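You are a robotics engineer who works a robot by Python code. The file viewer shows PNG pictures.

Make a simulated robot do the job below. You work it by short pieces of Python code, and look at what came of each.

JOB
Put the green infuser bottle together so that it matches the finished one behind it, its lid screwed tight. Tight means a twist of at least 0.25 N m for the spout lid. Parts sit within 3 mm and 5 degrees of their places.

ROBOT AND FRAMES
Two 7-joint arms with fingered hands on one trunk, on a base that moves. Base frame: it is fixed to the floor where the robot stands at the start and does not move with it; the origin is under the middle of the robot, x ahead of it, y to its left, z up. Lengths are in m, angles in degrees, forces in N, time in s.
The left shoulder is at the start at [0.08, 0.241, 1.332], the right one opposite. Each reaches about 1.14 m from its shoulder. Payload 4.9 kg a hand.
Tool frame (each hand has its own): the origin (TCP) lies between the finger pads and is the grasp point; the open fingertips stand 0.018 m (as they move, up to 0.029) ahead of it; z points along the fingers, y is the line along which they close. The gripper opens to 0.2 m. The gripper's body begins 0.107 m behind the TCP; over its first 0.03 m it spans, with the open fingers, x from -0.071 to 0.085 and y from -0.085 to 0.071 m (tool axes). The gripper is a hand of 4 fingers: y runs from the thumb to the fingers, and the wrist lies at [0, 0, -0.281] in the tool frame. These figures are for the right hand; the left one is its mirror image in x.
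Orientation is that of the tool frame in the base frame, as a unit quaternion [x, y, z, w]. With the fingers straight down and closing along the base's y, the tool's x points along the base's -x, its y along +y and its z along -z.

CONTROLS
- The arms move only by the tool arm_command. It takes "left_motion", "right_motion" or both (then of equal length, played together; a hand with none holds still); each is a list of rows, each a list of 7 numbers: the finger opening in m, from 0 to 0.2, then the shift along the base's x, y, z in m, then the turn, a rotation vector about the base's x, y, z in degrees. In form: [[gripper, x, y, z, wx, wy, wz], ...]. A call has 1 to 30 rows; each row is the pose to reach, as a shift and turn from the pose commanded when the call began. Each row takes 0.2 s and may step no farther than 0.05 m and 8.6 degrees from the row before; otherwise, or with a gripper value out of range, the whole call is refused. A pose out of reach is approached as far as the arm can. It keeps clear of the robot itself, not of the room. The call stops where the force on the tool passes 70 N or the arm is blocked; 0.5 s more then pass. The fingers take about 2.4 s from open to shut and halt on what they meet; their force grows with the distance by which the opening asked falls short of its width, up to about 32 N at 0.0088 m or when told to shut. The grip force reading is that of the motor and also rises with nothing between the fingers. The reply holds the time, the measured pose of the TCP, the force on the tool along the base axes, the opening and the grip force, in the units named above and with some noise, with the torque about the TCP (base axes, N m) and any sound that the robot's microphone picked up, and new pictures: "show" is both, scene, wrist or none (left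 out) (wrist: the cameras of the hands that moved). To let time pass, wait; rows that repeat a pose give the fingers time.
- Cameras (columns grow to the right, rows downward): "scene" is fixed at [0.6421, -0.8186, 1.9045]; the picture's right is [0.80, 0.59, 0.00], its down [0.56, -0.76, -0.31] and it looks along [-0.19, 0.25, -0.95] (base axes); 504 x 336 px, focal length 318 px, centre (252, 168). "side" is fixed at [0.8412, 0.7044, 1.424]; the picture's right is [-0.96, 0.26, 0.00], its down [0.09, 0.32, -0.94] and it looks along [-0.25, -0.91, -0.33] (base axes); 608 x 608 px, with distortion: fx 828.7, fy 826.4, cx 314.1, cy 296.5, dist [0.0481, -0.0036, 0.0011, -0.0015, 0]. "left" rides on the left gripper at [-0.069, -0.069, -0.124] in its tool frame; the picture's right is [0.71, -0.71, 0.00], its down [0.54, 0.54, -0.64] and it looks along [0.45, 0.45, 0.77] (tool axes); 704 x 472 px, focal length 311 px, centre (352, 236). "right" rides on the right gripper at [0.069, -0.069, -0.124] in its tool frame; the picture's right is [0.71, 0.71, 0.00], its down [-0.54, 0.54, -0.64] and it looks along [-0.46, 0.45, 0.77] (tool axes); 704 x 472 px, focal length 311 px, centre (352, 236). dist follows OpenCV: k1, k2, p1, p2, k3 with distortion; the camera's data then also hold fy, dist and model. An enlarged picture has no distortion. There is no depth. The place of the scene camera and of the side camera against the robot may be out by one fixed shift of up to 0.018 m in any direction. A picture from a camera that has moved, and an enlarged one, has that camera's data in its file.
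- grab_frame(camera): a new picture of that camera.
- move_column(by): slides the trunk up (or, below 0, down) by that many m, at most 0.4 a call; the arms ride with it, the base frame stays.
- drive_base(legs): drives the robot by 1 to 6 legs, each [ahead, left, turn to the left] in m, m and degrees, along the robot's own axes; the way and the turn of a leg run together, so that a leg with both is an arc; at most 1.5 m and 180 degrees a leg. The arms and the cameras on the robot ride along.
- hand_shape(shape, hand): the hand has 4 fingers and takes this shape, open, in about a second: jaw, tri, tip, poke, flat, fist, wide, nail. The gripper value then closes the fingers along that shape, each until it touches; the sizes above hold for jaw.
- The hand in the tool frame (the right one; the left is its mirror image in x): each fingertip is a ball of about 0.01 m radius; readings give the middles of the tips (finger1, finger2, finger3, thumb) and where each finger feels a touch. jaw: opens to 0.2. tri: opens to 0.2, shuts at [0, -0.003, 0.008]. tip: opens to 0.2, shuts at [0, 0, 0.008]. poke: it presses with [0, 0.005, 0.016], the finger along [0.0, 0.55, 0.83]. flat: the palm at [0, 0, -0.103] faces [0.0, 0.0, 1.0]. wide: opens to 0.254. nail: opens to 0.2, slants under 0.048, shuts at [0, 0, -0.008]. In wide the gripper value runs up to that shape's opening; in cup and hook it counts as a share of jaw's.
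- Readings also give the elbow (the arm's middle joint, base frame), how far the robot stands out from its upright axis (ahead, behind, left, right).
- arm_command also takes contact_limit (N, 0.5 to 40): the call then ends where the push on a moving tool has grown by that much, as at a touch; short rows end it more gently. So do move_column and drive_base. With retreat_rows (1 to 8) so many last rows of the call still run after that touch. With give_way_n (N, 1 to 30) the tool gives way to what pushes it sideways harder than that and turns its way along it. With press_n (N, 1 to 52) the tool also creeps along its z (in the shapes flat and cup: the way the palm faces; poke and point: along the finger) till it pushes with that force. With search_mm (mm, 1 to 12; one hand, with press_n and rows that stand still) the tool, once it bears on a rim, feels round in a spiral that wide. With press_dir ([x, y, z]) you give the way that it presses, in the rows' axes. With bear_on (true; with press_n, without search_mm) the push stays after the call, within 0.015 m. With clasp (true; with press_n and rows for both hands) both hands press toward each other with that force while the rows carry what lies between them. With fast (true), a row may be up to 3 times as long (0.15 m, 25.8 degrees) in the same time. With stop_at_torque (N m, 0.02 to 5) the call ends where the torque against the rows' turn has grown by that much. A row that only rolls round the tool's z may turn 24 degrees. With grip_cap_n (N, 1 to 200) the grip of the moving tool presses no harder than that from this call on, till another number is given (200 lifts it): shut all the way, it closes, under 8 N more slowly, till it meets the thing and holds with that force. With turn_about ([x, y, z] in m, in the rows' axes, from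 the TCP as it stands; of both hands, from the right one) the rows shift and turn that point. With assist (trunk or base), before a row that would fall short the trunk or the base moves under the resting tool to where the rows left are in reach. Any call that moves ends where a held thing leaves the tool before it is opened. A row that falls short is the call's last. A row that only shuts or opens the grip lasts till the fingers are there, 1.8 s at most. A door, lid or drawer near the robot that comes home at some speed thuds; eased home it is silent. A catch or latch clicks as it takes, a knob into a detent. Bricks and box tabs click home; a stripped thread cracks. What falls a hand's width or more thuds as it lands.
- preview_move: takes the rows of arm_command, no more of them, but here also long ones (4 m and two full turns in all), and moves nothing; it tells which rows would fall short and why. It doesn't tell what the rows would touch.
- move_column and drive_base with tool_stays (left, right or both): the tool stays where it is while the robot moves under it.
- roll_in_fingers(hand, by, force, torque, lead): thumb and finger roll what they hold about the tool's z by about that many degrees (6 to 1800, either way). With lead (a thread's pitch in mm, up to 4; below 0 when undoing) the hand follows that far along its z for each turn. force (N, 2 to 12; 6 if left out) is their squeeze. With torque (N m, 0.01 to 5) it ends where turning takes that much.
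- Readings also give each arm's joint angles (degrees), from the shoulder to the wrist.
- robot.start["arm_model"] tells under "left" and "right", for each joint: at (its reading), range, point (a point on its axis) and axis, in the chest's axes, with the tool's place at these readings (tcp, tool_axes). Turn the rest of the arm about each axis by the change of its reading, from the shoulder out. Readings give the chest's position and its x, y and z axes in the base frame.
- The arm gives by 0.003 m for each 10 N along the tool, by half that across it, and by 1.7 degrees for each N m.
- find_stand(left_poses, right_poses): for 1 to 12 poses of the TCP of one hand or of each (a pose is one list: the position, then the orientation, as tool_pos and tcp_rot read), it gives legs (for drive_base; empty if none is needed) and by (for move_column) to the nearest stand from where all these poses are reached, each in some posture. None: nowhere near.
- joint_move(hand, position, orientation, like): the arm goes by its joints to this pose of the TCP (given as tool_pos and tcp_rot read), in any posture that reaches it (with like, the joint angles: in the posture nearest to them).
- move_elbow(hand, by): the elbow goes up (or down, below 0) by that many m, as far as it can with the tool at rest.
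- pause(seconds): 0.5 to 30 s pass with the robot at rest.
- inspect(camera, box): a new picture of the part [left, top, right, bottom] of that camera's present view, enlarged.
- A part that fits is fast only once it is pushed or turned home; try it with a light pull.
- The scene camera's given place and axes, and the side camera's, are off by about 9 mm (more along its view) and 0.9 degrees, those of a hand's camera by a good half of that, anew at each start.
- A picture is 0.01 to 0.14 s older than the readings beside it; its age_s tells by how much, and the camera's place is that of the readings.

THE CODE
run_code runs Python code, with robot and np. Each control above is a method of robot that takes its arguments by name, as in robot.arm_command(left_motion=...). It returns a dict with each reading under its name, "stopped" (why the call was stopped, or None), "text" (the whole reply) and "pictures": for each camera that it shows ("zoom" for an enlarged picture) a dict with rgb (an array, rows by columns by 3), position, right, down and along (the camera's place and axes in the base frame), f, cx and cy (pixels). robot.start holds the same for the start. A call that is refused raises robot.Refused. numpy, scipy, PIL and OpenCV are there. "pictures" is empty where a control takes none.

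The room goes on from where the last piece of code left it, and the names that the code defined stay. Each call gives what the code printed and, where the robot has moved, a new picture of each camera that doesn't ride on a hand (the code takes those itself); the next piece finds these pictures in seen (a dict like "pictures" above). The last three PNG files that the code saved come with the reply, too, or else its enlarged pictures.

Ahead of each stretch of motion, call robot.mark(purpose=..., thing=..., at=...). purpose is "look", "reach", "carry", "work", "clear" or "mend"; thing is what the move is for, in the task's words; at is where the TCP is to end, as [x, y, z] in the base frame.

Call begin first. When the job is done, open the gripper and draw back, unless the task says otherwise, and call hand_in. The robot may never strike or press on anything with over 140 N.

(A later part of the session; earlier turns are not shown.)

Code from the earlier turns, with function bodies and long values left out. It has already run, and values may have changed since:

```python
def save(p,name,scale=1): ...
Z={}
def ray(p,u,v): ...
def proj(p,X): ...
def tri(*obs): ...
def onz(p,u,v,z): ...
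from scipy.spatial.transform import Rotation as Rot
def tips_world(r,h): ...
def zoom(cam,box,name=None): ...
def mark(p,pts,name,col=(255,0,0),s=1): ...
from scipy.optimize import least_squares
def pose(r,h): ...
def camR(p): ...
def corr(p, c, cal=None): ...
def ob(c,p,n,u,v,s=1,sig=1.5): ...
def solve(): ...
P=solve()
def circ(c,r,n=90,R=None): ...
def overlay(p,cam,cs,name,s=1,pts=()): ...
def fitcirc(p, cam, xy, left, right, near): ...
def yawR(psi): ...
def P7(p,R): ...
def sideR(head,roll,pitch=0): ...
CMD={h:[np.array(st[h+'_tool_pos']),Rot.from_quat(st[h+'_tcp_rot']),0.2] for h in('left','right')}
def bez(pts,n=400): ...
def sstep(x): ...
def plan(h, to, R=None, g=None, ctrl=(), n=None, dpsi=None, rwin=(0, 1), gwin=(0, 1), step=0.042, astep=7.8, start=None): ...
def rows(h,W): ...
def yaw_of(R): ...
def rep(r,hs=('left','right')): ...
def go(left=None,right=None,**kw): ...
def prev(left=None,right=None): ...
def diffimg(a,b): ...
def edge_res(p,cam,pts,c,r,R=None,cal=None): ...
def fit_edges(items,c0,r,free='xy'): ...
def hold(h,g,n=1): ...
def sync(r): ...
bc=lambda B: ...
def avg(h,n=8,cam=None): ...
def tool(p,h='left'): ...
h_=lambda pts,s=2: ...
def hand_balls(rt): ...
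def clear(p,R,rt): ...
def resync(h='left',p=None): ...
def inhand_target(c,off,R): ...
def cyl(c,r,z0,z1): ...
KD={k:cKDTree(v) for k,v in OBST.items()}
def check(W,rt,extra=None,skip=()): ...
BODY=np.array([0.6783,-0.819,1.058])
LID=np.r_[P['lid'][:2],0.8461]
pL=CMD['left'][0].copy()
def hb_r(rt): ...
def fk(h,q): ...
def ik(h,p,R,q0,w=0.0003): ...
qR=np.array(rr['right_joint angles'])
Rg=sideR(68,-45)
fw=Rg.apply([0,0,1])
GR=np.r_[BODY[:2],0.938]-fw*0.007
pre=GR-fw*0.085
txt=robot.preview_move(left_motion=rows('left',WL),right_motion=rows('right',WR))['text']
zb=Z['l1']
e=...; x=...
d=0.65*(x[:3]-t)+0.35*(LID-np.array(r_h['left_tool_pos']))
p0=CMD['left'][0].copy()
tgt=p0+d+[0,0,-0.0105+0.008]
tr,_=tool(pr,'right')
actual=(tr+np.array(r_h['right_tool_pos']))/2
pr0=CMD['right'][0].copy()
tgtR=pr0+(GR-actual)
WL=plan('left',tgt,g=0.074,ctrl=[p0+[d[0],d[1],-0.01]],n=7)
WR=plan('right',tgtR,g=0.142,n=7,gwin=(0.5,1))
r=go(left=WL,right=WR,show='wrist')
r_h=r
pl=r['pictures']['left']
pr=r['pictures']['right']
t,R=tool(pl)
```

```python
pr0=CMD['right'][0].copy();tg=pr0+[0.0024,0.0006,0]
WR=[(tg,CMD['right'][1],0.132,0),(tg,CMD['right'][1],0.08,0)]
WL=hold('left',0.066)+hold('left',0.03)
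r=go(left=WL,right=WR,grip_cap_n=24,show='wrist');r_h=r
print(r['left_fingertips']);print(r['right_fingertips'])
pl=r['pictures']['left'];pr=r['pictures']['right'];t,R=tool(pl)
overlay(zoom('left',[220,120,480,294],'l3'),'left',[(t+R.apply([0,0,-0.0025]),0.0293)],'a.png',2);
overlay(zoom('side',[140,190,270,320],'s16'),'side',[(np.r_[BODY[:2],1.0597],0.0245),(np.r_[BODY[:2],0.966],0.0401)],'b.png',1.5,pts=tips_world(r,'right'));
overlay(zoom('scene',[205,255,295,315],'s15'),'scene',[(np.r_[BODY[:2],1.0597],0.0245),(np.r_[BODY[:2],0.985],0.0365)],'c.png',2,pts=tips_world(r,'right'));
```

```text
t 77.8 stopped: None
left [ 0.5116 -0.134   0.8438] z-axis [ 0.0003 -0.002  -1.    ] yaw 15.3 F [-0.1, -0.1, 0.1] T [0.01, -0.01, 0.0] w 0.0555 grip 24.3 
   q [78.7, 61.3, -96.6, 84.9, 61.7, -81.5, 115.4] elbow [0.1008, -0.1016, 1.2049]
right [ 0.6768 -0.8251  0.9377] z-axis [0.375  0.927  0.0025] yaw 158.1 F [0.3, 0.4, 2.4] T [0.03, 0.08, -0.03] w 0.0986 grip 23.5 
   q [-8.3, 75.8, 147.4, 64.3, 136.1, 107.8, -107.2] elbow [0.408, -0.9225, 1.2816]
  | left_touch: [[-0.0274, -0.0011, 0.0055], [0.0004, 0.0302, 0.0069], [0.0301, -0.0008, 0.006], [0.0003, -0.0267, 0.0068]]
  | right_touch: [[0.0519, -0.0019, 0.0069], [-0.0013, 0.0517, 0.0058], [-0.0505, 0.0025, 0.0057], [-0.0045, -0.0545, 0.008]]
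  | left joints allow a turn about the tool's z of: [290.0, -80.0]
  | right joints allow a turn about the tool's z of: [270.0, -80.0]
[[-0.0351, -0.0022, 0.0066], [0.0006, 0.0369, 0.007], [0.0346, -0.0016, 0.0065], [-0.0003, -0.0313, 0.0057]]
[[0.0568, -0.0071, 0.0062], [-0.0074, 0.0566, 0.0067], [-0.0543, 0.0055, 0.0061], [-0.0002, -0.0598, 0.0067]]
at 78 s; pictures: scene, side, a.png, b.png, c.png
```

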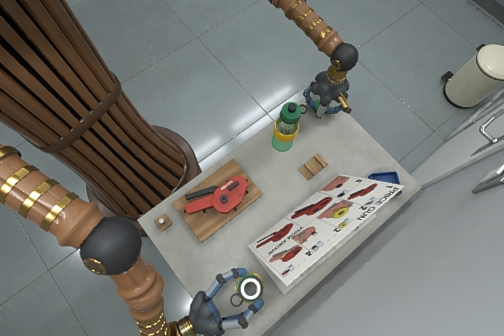

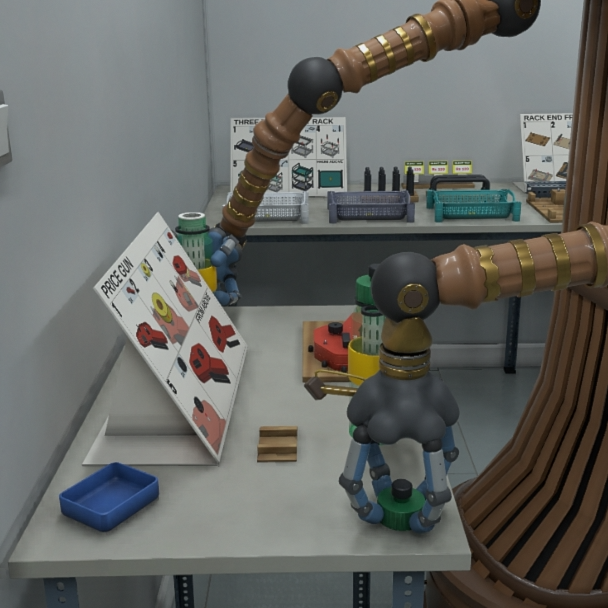

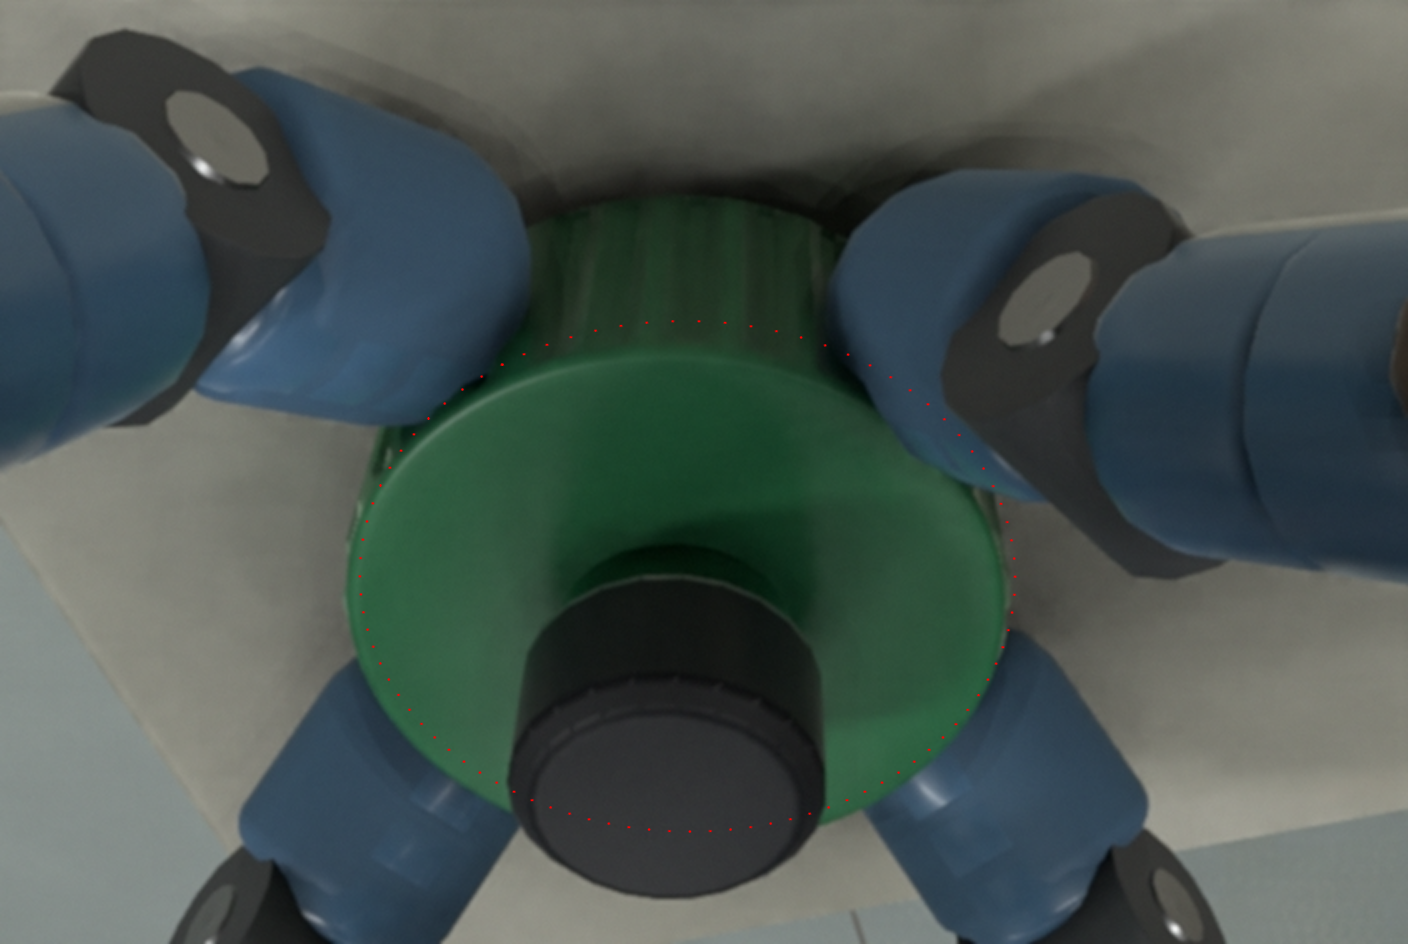

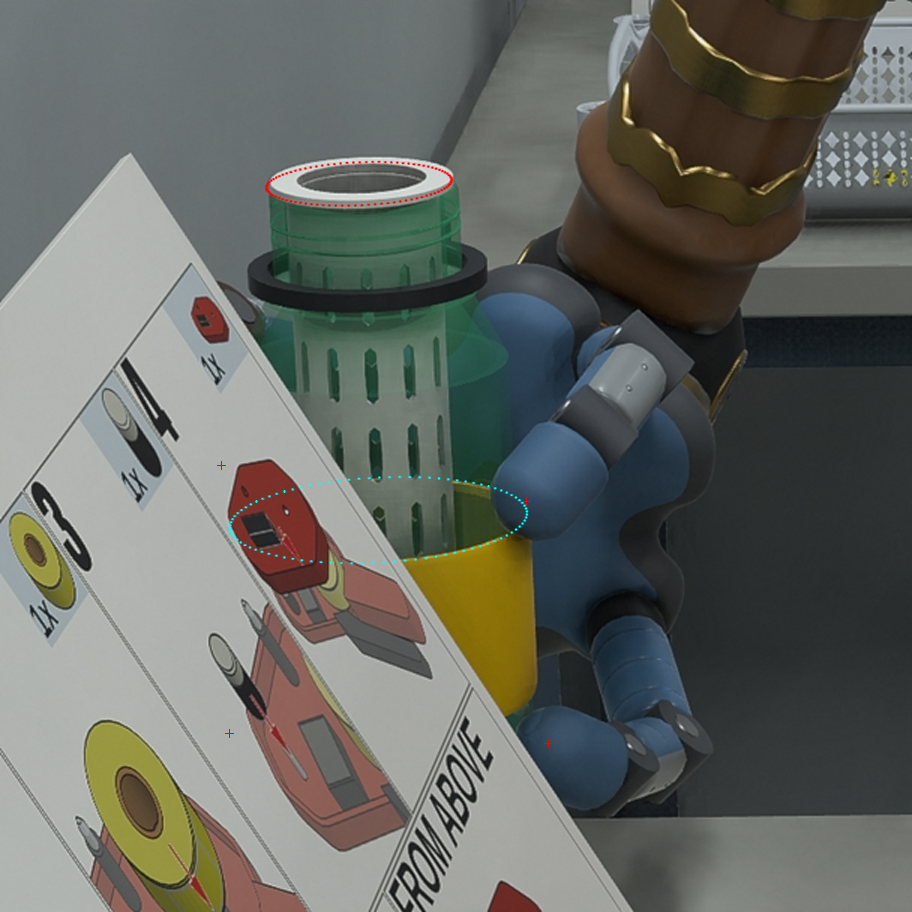

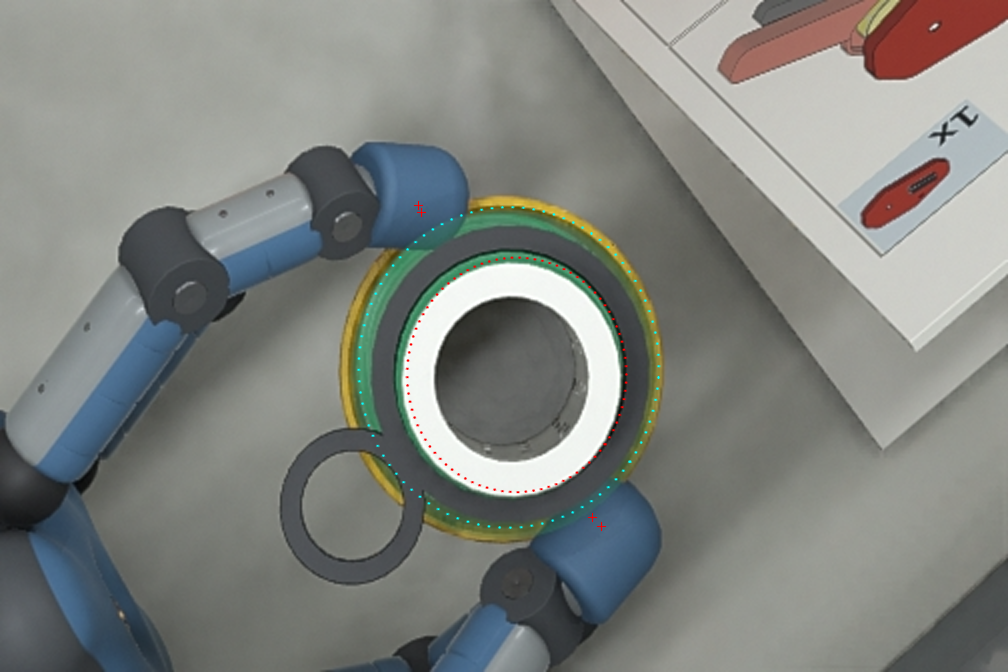

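```python
t,R=pose(r,'right');print('right touches',t+R.apply(np.array(r['right_touch'])) if 'right_touch' in r else r.keys())
fl=fit_edges([(Z['s15'],'scene',h_([(402,380),(512,263),(621,380),(512,496)])),(Z['s16'],'side',h_([(269,185),(455,177),(362,157),(362,206)],1.5))],[*BODY[:2],1.06],0.0243,'xyzr');print('flange',fl)
BODY=np.array([0.6773,-0.8205,1.058])
p0=CMD['left'][0].copy();Rr=CMD['left'][1]
lid_off=np.array([0,0.002,0.0215])
tgt=inhand_target([BODY[0],BODY[1],1.074],lid_off,Rr);print(tgt)
ex=np.array([[0.02*np.cos(a),0.02*np.sin(a),0.012,0.011] for a in np.arange(0,6.28,0.5)])
W=plan('left',tgt,ctrl=[p0+[0,0,0.26],[0.55,-0.2,1.22],[0.63,-0.62,1.22],tgt+[0,0,0.13]])
check(W,0.036,extra=ex,skip=['infuser'])
txt=robot.preview_move(left_motion=rows('left',W))['text'];print(txt)
robot.mark(purpose='carry',thing='spout lid onto the neck',at=[float(tgt[0]),float(tgt[1]),1.066])
if txt.startswith('every row'):
    r=go(left=W,show='wrist');print(r['left_fingertips']);rep(r,['right'])
    save(zoom('left',[220,90,490,271],'l4'),'a.png',2)
    save(zoom('side',[143,160,243,260],'s17'),'b.png',1.5)
    save(robot.grab_frame(camera='right')['pictures']['right'],'c.png',2)
```

```text
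right touches [[ 0.7147 -0.8329  0.9024]
 [ 0.6443 -0.8056  0.9021]
 [ 0.6442 -0.8058  0.9717]
 [ 0.7125 -0.831   0.9794]]
flange (array([ 0.6776, -0.8205,  1.0598,  0.0246]), 1.28)
[ 0.6778 -0.8224  1.0955]
27 rows {'sign': (0.0374, 26), 'model': (0.0572, 6), 'body': (0.0126, 26)}
every row is in reach
left fingertips at the last pose, as now bent (base frame): [[0.712, -0.815, 1.089], [0.668, -0.787, 1.088], [0.646, -0.833, 1.089], [0.686, -0.852, 1.089]]
t 83.7 stopped: None
left [ 0.6786 -0.8246  1.0977] z-axis [ 0.002   0.0003 -1.    ] yaw 15.2 F [0.4, -0.7, 0.0] T [-0.01, 0.0, 0.0] w 0.0553 grip 23.9 
   q [3.9, 82.7, -84.4, 64.3, 80.7, -91.6, 165.3] elbow [0.4282, -0.4853, 1.3752]
  | left_touch: [[-0.0294, -0.0021, 0.0053], [-0.0012, 0.0298, 0.0069], [0.0295, -0.0004, 0.0058], [0.0002, -0.0268, 0.0062]]
  | right_touch: [[0.0526, -0.0015, 0.0064], [-0.0022, 0.0539, 0.0069], [-0.0499, 0.0012, 0.006], [-0.0034, -0.0549, 0.0071]]
  | left joints allow a turn about the tool's z of: [330.0, -10.0]
[[-0.0348, -0.003, 0.0063], [-0.0012, 0.0371, 0.0073], [0.0346, -0.0016, 0.0065], [-0.0003, -0.0313, 0.0057]]
t 83.7 stopped: None
right [ 0.6773 -0.8277  0.9393] z-axis [ 0.374   0.9274 -0.0001] yaw 158.0 F [0.9, -0.2, 5.0] T [-0.05, 0.07, 0.02] w 0.0993 grip 23.7 
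   q [-8.9, 75.5, 146.6, 64.3, 137.2, 108.1, -107.1] elbow [0.4068, -0.9158, 1.2831]
  | left_touch: [[-0.0294, -0.0021, 0.0053], [-0.0012, 0.0298, 0.0069], [0.0295, -0.0004, 0.0058], [0.0002, -0.0268, 0.0062]]
  | right_touch: [[0.0526, -0.0015, 0.0064], [-0.0022, 0.0539, 0.0069], [-0.0499, 0.0012, 0.006], [-0.0034, -0.0549, 0.0071]]
  | left joints allow a turn about the tool's z of: [330.0, -10.0]
at 84 s; pictures: scene, side, a.png, b.png, c.png
```

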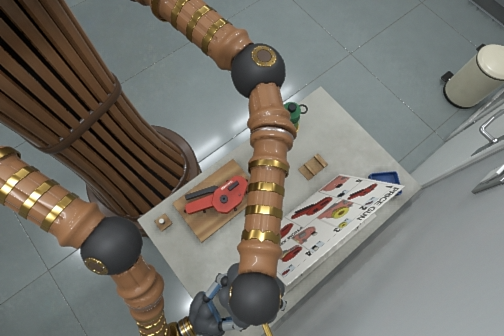

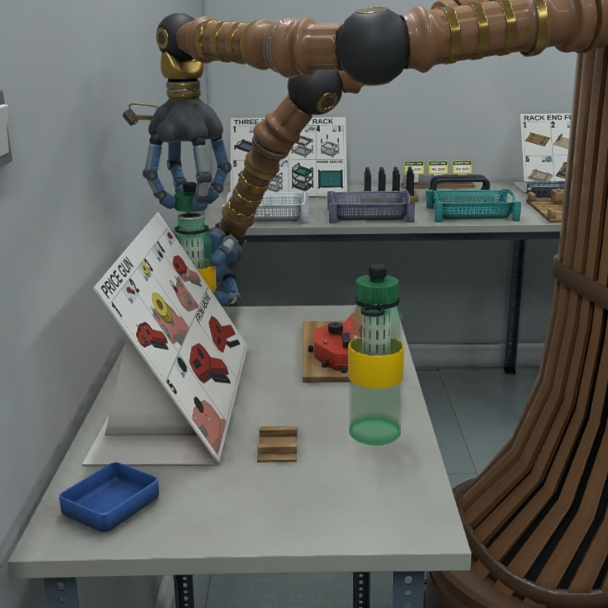

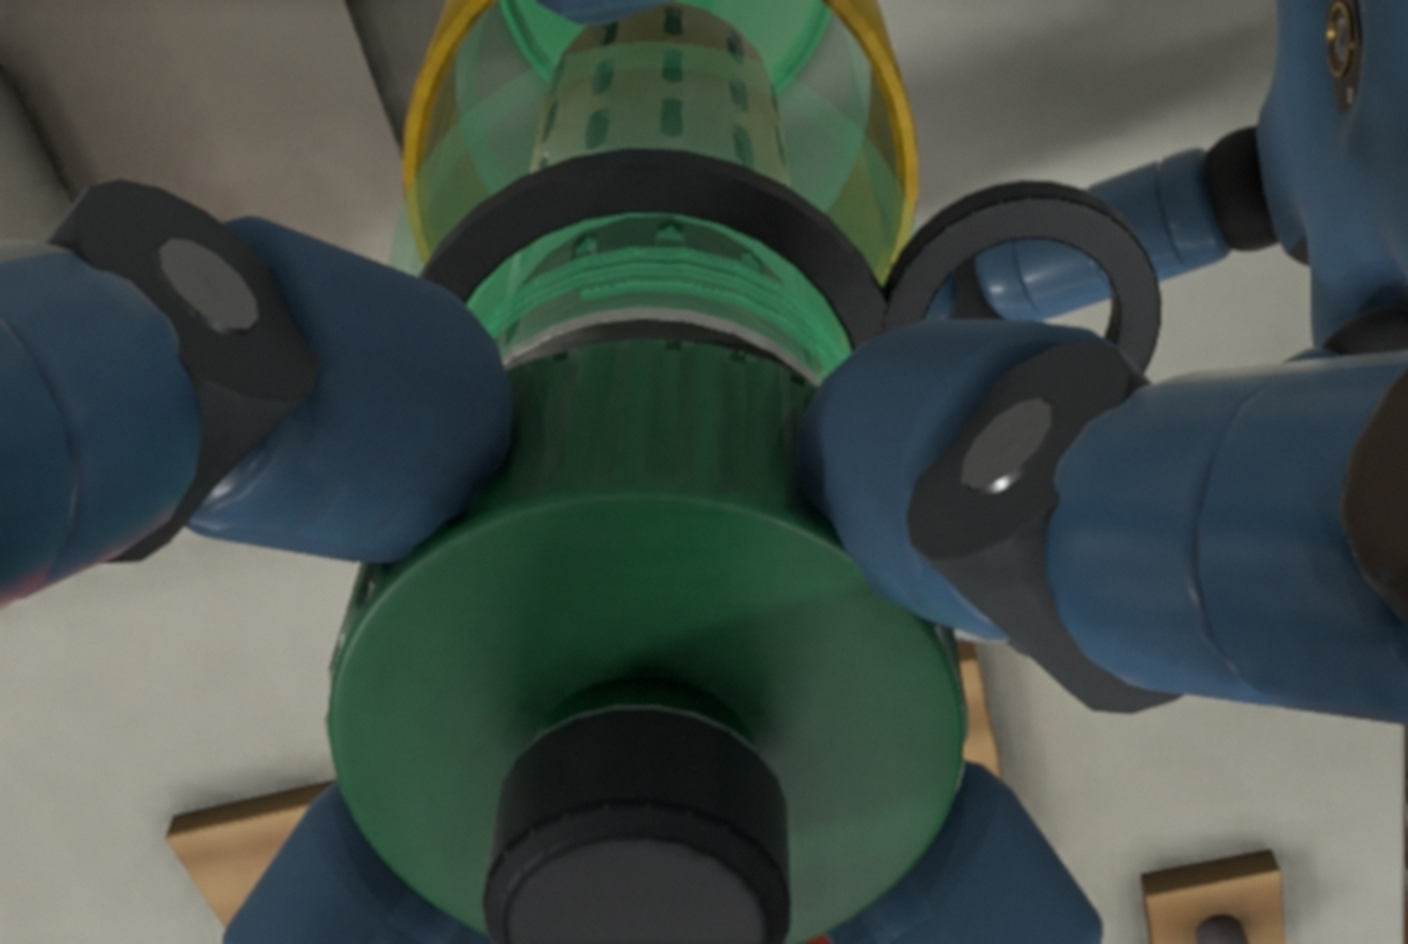

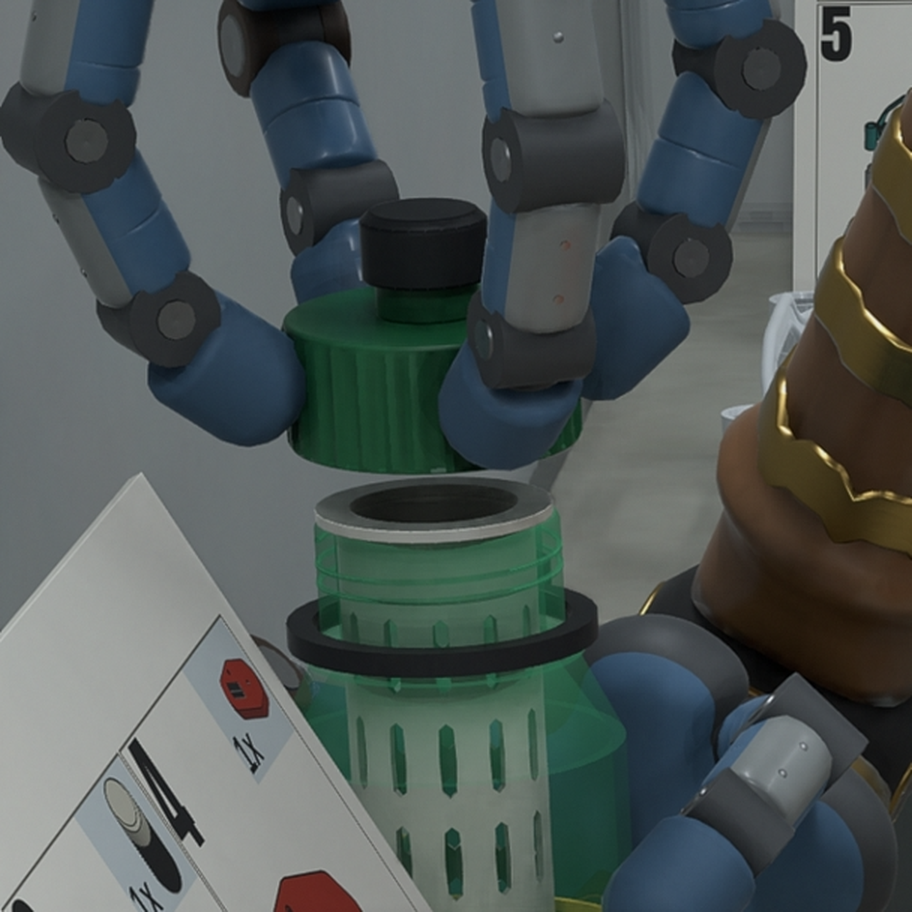

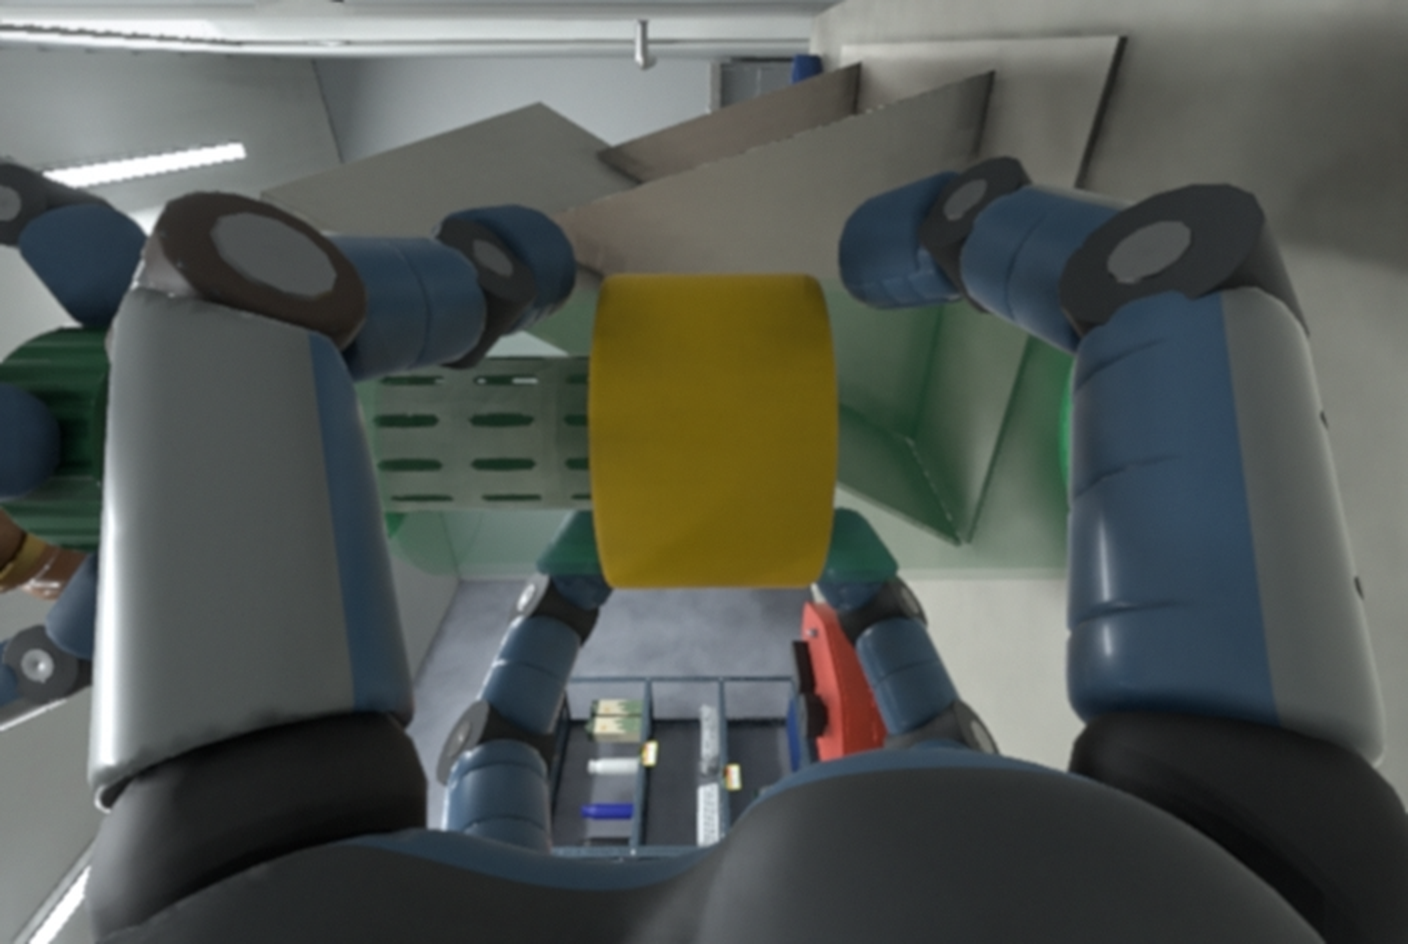

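```python
r_l=r
z5=zoom('left',[220,120,480,294],'l5');save(z5,'a.png',2)
save(zoom('side',[163,175,223,235],'s18'),'b.png',1.5)
```

```text
at 84 s; pictures: a.png, b.png
```

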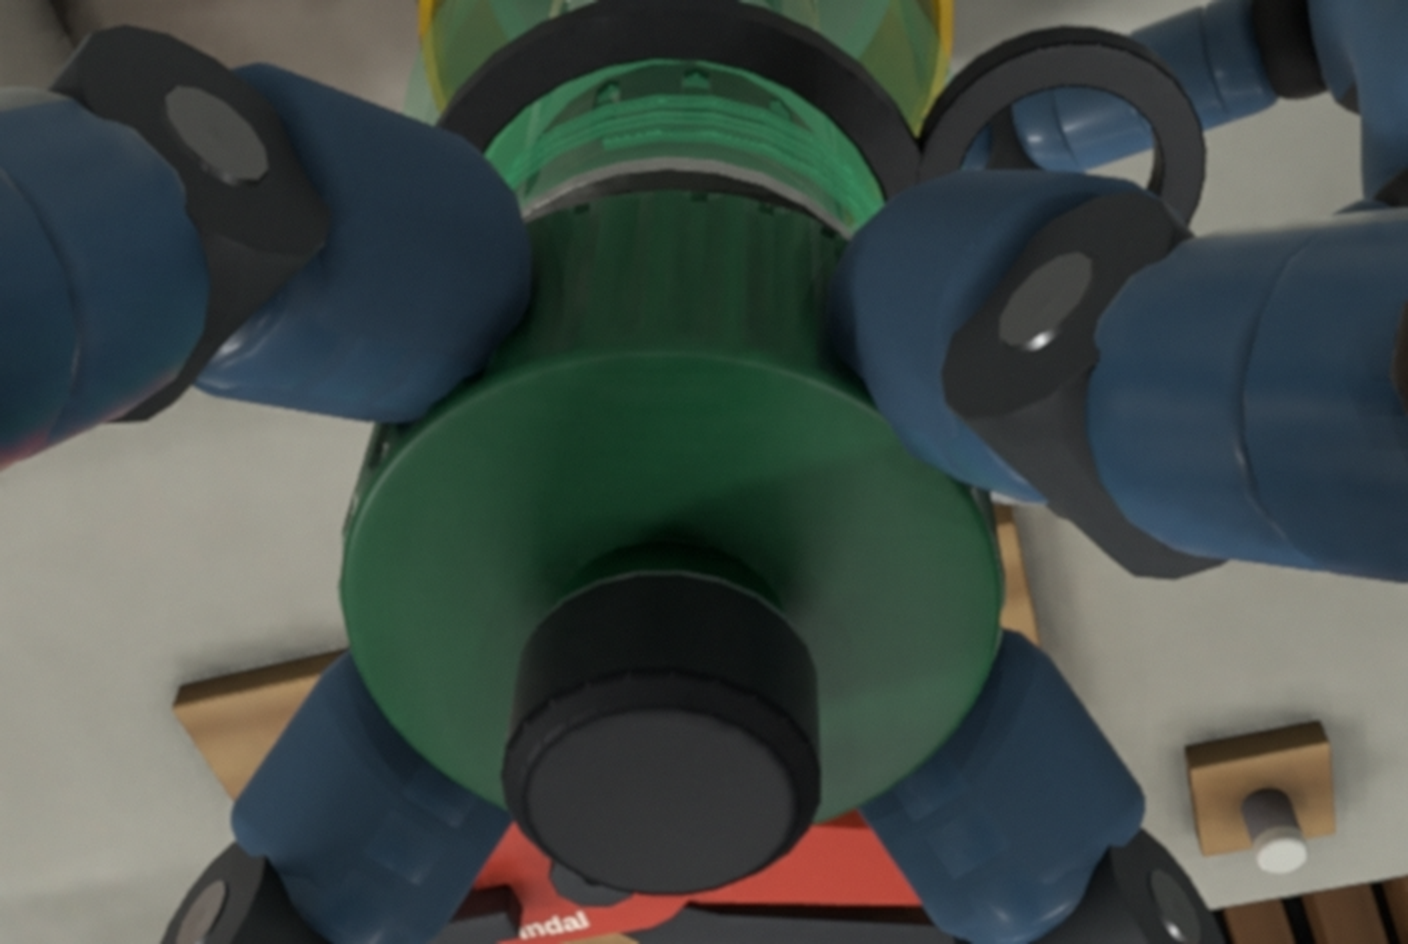

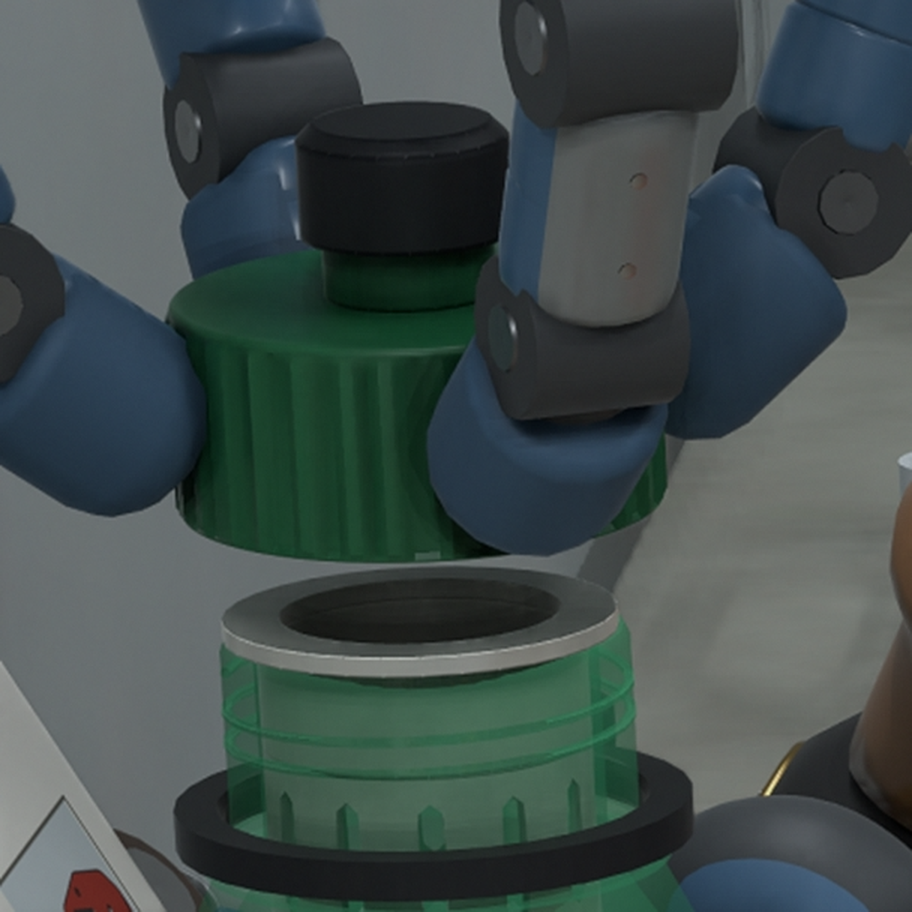

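```python
z4,z5,zs=Z['l4'],Z['l5'],Z['s18']
def lidfit(items,x0):
    def f(x):
        Rl=Rot.from_rotvec([x[3],x[4],0]);out=[]
        for p,cam,pts,dz,rad in items:out+=list(edge_res(p,cam,pts,x[:3]+Rl.apply([0,0,dz]),rad,Rl))
        return np.array(out)
    s=least_squares(f,x0,x_scale=[.01,.01,.01,.1,.1]);return s.x,np.sqrt(np.mean(s.fun**2))
items=[(z5,'left',h_([(345,580),(672,351),(1000,585),(480,393),(860,395),(420,745),(920,765)]),0.0253,0.0291),
 (z5,'left',h_([(680,191),(560,210),(800,212)]),0,0.0297),
 (z5,'left',h_([(503,770),(660,673),(820,775)]),0.0458,0.0129),
 (zs,'side',h_([(176,500),(400,562),(667,480),(250,548),(620,530)],1.5),0,0.0297),
 (zs,'side',h_([(167,318),(350,356),(250,262)],1.5),0.0253,0.0295),
 (zs,'side',h_([(296,140),(400,160),(508,132)],1.5),0.0458,0.0129)]
x,e=lidfit(items,[0.678,-0.822,1.076,0,0]);print('lid bottom',x[:3],'tilt',np.degrees(x[3:]),e)
fl=fit_edges([(z5,'left',h_([(675,169),(560,196),(800,200)])),(zs,'side',h_([(222,625),(616,603),(420,568),(420,659),(300,654),(540,644)],1.5))],[*BODY[:2],1.06],0.0243,'xyzr');print('flange',fl)
rg=fit_edges([(z4,'left',h_([(660,170),(520,205),(800,215),(440,280)])),(zs,'side',h_([(174,815),(692,785),(430,862),(250,856),(620,835)],1.5))],[*BODY[:2],1.0375],0.032,'xyzr');print('ring',rg)
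sv=fit_edges([(z4,'left',h_([(404,175),(918,165),(440,40),(880,30),(420,270),(895,270)]))],[*BODY[:2],0.966],0.040,'xyr');print('sleeve',sv)
qs=corr(zs,'side')
for n,z,uL,uR in[('neck',1.055,220,631),('neck low',1.042,228,638),('lid',1.076,176,667)]:
    c=proj(qs,[*BODY[:2],z])[0]*1.5;print(n,'right of axis, mm',((uL+uR)/2-c[0])/1.5/qs['f']*1.54*1000)
t,R=tool(z5);print('tool',t,r_l['left_tool_pos'],'lid in tool',R.inv().apply(x[:3]-t))
overlay(z5,'left',[(x[:3],0.0297),(fl[0][:3],0.0245),(np.r_[x[:2],1.0577],0.0247),(rg[0][:3],0.032)],'a.png',2);
```

```text
lid bottom [ 0.6781 -0.824   1.0741] tilt [-1.5743  0.0461] 2.176553690315465
flange (array([ 0.6789, -0.8243,  1.0599,  0.0244]), 1.29)
ring (array([ 0.6783, -0.8233,  1.0364,  0.0319]), 1.1)
sleeve (array([ 0.6806, -0.8242,  0.966 ,  0.0399]), 1.49)
neck right of axis, mm -1.2677066874580312
neck low right of axis, mm -1.081807400930645
lid right of axis, mm -0.5656618954811212
tool [ 0.6789 -0.8251  1.0959] [0.6786, -0.8246, 1.0977] lid in tool [0.0006 0.0013 0.0218]
at 84 s; pictures: a.png
```

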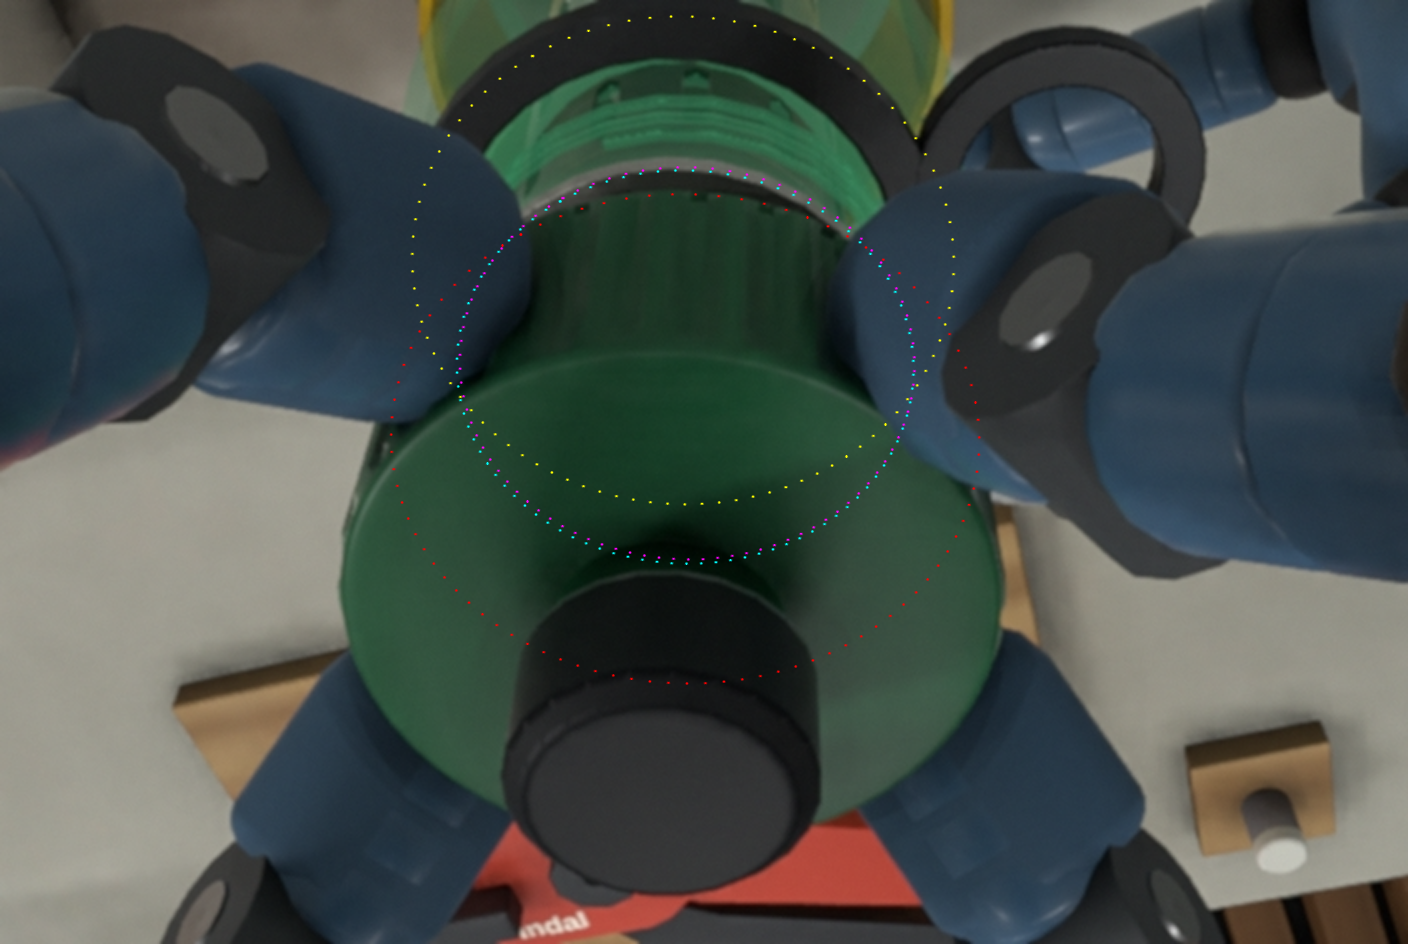

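```python
CMD['left'][0]=(t+np.array(r_l['left_tool_pos']))/2
p0=CMD['left'][0].copy();R0_=CMD['left'][1]
lid_off=R.inv().apply(x[:3]-t)
c0=p0+R0_.apply(lid_off)
Rn=Rot.from_euler('xy',[1.4,-0.2],degrees=True)*R0_
c1=c0+[0.0004,0.0001,-0.008]
p1=c1-Rn.apply(lid_off)
W=plan('left',p1,Rn,n=2)
W+=plan('left',p1+[0,0,-0.028],start=(p1,Rn,W[-1][2]),n=9)
r=go(left=W,contact_limit=4,show='wrist');rep(r,['right'])
print('lid bottom z about',r['left_tool_pos'][2]-lid_off[2]-(p0[2]-t[2]))
save(zoom('left',[220,110,490,291],'l6'),'a.png',2)
overlay(zoom('side',[153,180,233,260],'s19'),'side',[(np.array([0.6783,-0.8238,1.0378]),0.0297),(np.array([0.6783,-0.8238,1.0637]),0.0295)],'b.png',1.5);
```

```text
t 86.1 stopped: stopped in row 10 (left hand): the force on the tool changed by as much as was asked; the commanded pose now lies on the row's line, as far along as the tool got
left [ 0.6797 -0.8255  1.0672] z-axis [ 0.003   0.0226 -0.9997] yaw 15.2 F [0.6, 0.3, 0.2] T [0.02, 0.0, -0.02] w 0.0533 grip 24.6 
   q [2.9, 80.8, -85.2, 62.6, 78.6, -90.9, 164.8] elbow [0.4273, -0.4953, 1.3591]
  | left_touch: [[-0.0293, -0.001, 0.0053], [-0.0014, 0.0309, 0.0068], [0.029, -0.0011, 0.0086], [-0.0003, -0.0269, 0.0062]]
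  | right_touch: [[0.053, -0.001, 0.0065], [-0.0019, 0.0528, 0.0073], [-0.0502, 0.0012, 0.0061], [-0.0043, -0.0549, 0.0074]]
  | left joints allow a turn about the tool's z of: [330.0, -10.0]
  | stopped in row 10 (left hand): the force on the tool changed by as much as was asked; the commanded pose now lies on the row's line, as far along as the tool got
t 86.1 stopped: stopped in row 10 (left hand): the force on the tool changed by as much as was asked; the commanded pose now lies on the row's line, as far along as the tool got
right [ 0.6775 -0.8279  0.9393] z-axis [ 0.3718  0.9283 -0.0024] yaw 158.0 F [-1.4, 0.3, 4.2] T [-0.1, 0.09, 0.0] w 0.0992 grip 23.7 
   q [-8.9, 75.6, 146.6, 64.3, 137.1, 108.0, -107.0] elbow [0.4039, -0.9146, 1.2841]
  | left_touch: [[-0.0293, -0.001, 0.0053], [-0.0014, 0.0309, 0.0068], [0.029, -0.0011, 0.0086], [-0.0003, -0.0269, 0.0062]]
  | right_touch: [[0.053, -0.001, 0.0065], [-0.0019, 0.0528, 0.0073], [-0.0502, 0.0012, 0.0061], [-0.0043, -0.0549, 0.0074]]
  | left joints allow a turn about the tool's z of: [330.0, -10.0]
  | stopped in row 10 (left hand): the force on the tool changed by as much as was asked; the commanded pose now lies on the row's line, as far along as the tool got
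lid bottom z about 1.0445168979790507
at 86 s; pictures: scene, side, a.png, b.png
```

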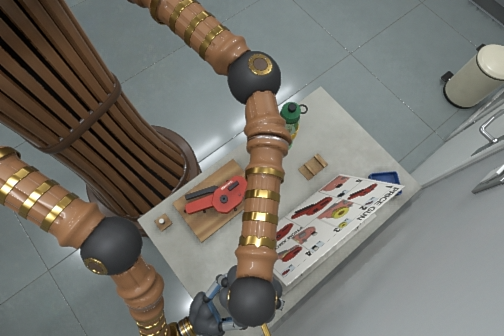

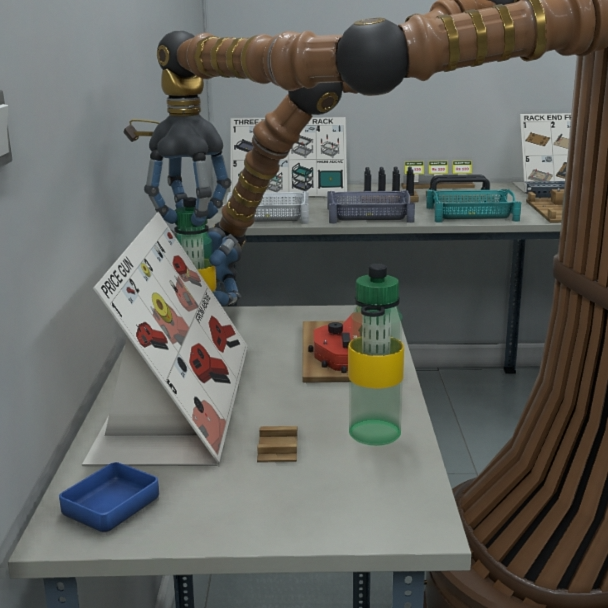

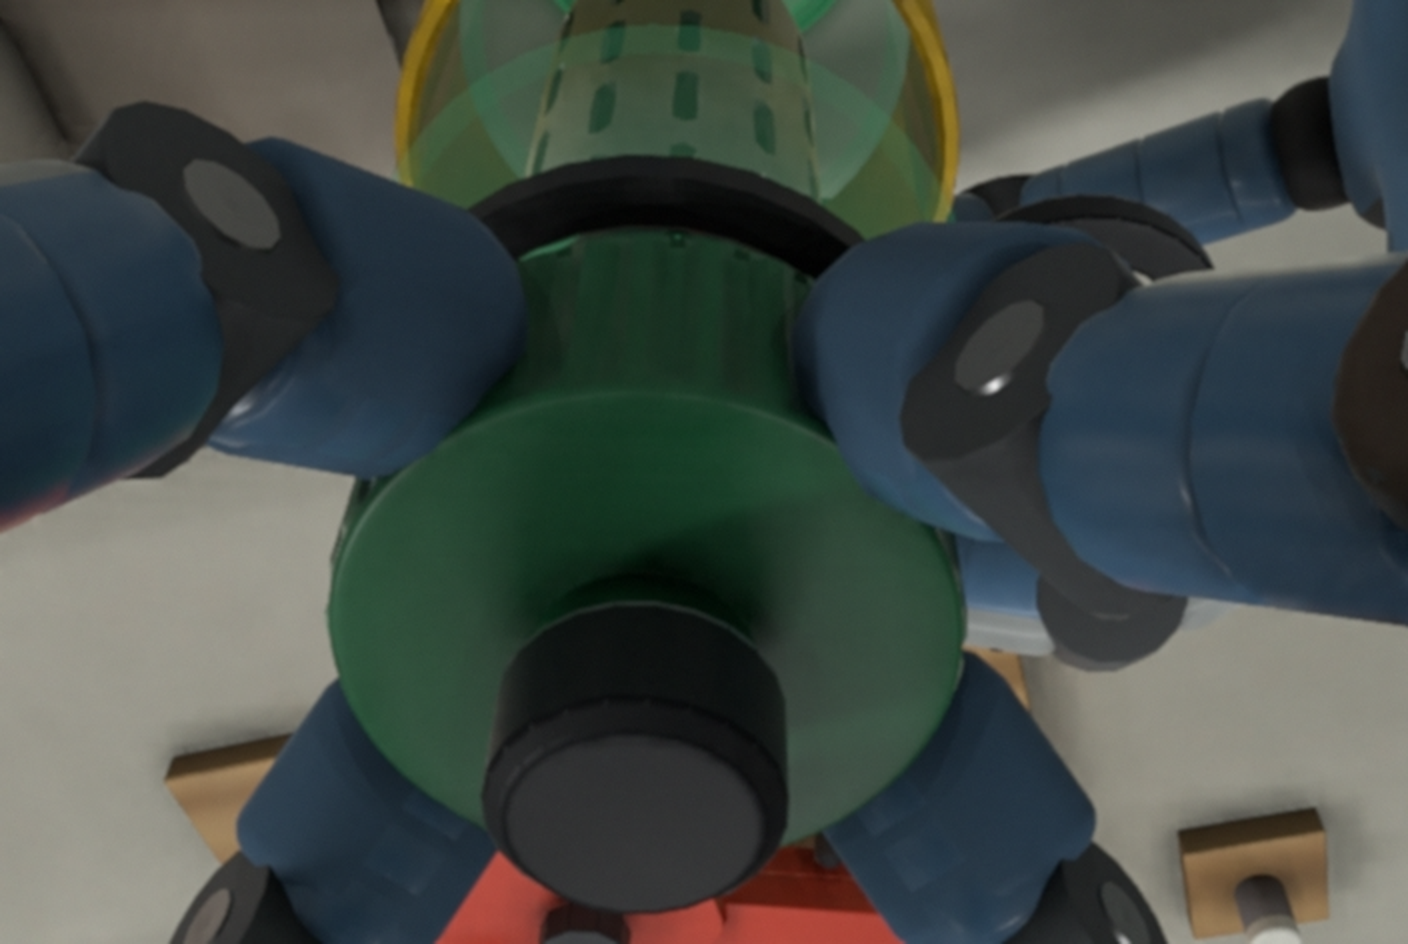

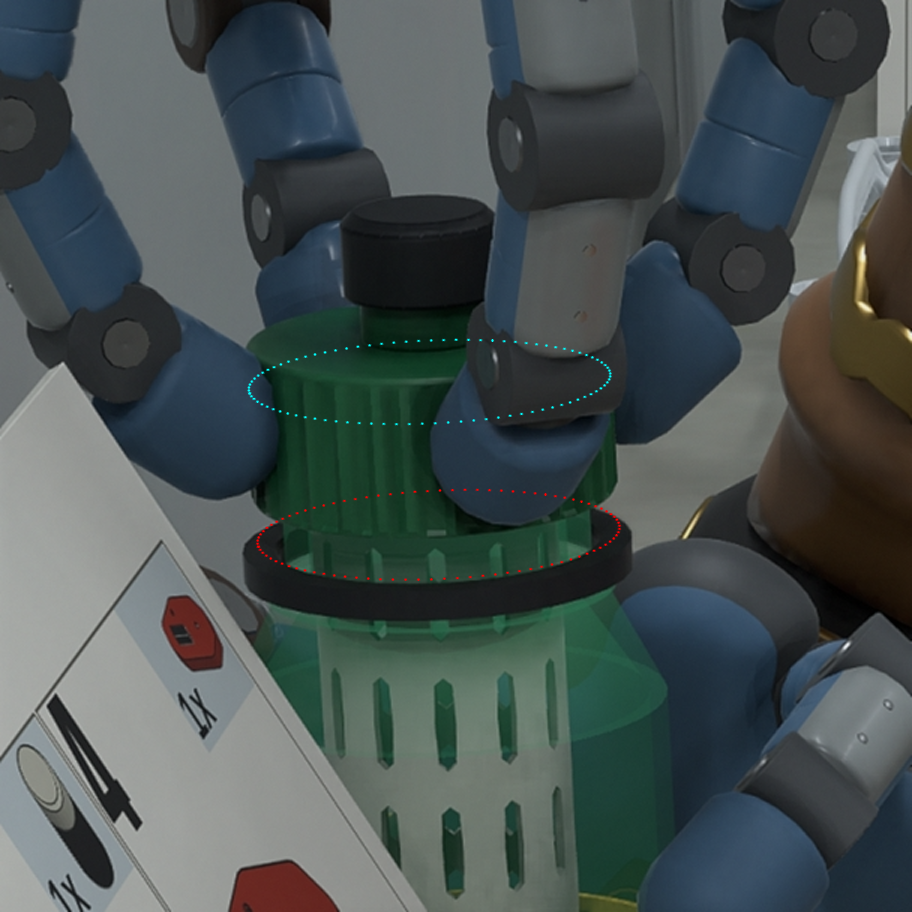

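```python
def turn_rows(h,angs,axis_xy,g=None,dz=None):
    p0,R0_,g0=CMD[h];c=np.r_[axis_xy,p0[2]];W=[]
    for i,a in enumerate(angs):
        Q=Rot.from_euler('z',a,degrees=True)
        W.append((c+Q.apply(p0-c)+[0,0,0 if dz is None else dz[i]],Q*R0_,g0 if g is None else g[i],0))
    return W
AX=(CMD['left'][0]+CMD['left'][1].apply(lid_off))[:2];print(AX,CMD['left'][0])
z_start=r['left_tool_pos'][2]
robot.mark(purpose='work',thing='screw the spout lid on',at=[float(AX[0]),float(AX[1]),1.061])
steps=np.r_[4,8,[11.2]*27,8];angs=-np.cumsum(steps)
try:
    r=go(left=turn_rows('left',angs,AX),press_n=4,stop_at_torque=0.3,show='wrist')
except robot.Refused as ex_:
    print('refused',ex_)
    angs=-np.cumsum(np.r_[5,[8.5]*29])
    r=go(left=turn_rows('left',angs,AX),press_n=4,stop_at_torque=0.3,show='wrist')
rep(r,['right']);print(angs[-1],'sank',z_start-r['left_tool_pos'][2],r['left_fingertips'])
save(zoom('left',[220,110,490,291],'l7'),'a.png',2)
overlay(zoom('side',[153,180,233,260],'s20'),'side',[(np.array([0.6783,-0.8238,1.0378]),0.0297),(np.array([0.6783,-0.8238,1.0637]),0.0295)],'b.png',1.5);
```

```text
[ 0.6789 -0.8239] [ 0.6797 -0.8255  1.0672]
t 92.7 stopped: None
left [ 0.6799 -0.8232  1.0628] z-axis [-0.0169  0.0207 -0.9996] yaw 52.4 F [2.2, -0.8, 1.9] T [0.01, -0.08, 0.03] w 0.0535 grip 24.2 
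   q [2.5, 80.4, -84.6, 61.2, 78.9, -91.2, -159.2] elbow [0.427, -0.4992, 1.3596]
  | left_touch: [[-0.0289, -0.0012, 0.0059], [-0.0003, 0.0309, 0.0071], [0.0293, -0.0007, 0.0082], [-0.0005, -0.0273, 0.0061]]
  | right_touch: [[0.0526, -0.0015, 0.0076], [-0.0023, 0.0528, 0.0065], [-0.0506, 0.0015, 0.0063], [-0.0042, -0.055, 0.007]]
  | left joints allow a turn about the tool's z of: [10.0, -340.0]
t 92.7 stopped: None
right [ 0.6772 -0.8276  0.9394] z-axis [ 0.3748  0.9271 -0.001 ] yaw 157.9 F [-2.1, 0.7, 2.0] T [-0.14, 0.01, -0.05] w 0.0993 grip 24.1 
   q [-9.0, 75.6, 146.6, 64.6, 137.1, 108.1, -107.2] elbow [0.4038, -0.9138, 1.2835]
  | left_touch: [[-0.0289, -0.0012, 0.0059], [-0.0003, 0.0309, 0.0071], [0.0293, -0.0007, 0.0082], [-0.0005, -0.0273, 0.0061]]
  | right_touch: [[0.0526, -0.0015, 0.0076], [-0.0023, 0.0528, 0.0065], [-0.0506, 0.0015, 0.0063], [-0.0042, -0.055, 0.007]]
  | left joints allow a turn about the tool's z of: [10.0, -340.0]
-322.39999999999986 sank 0.0043999999999999595 [[-0.0329, -0.0023, 0.006], [-0.0011, 0.0336, 0.0071], [0.0322, -0.002, 0.0064], [-0.0005, -0.0295, 0.0062]]
at 93 s; pictures: scene, side, a.png, b.png
```

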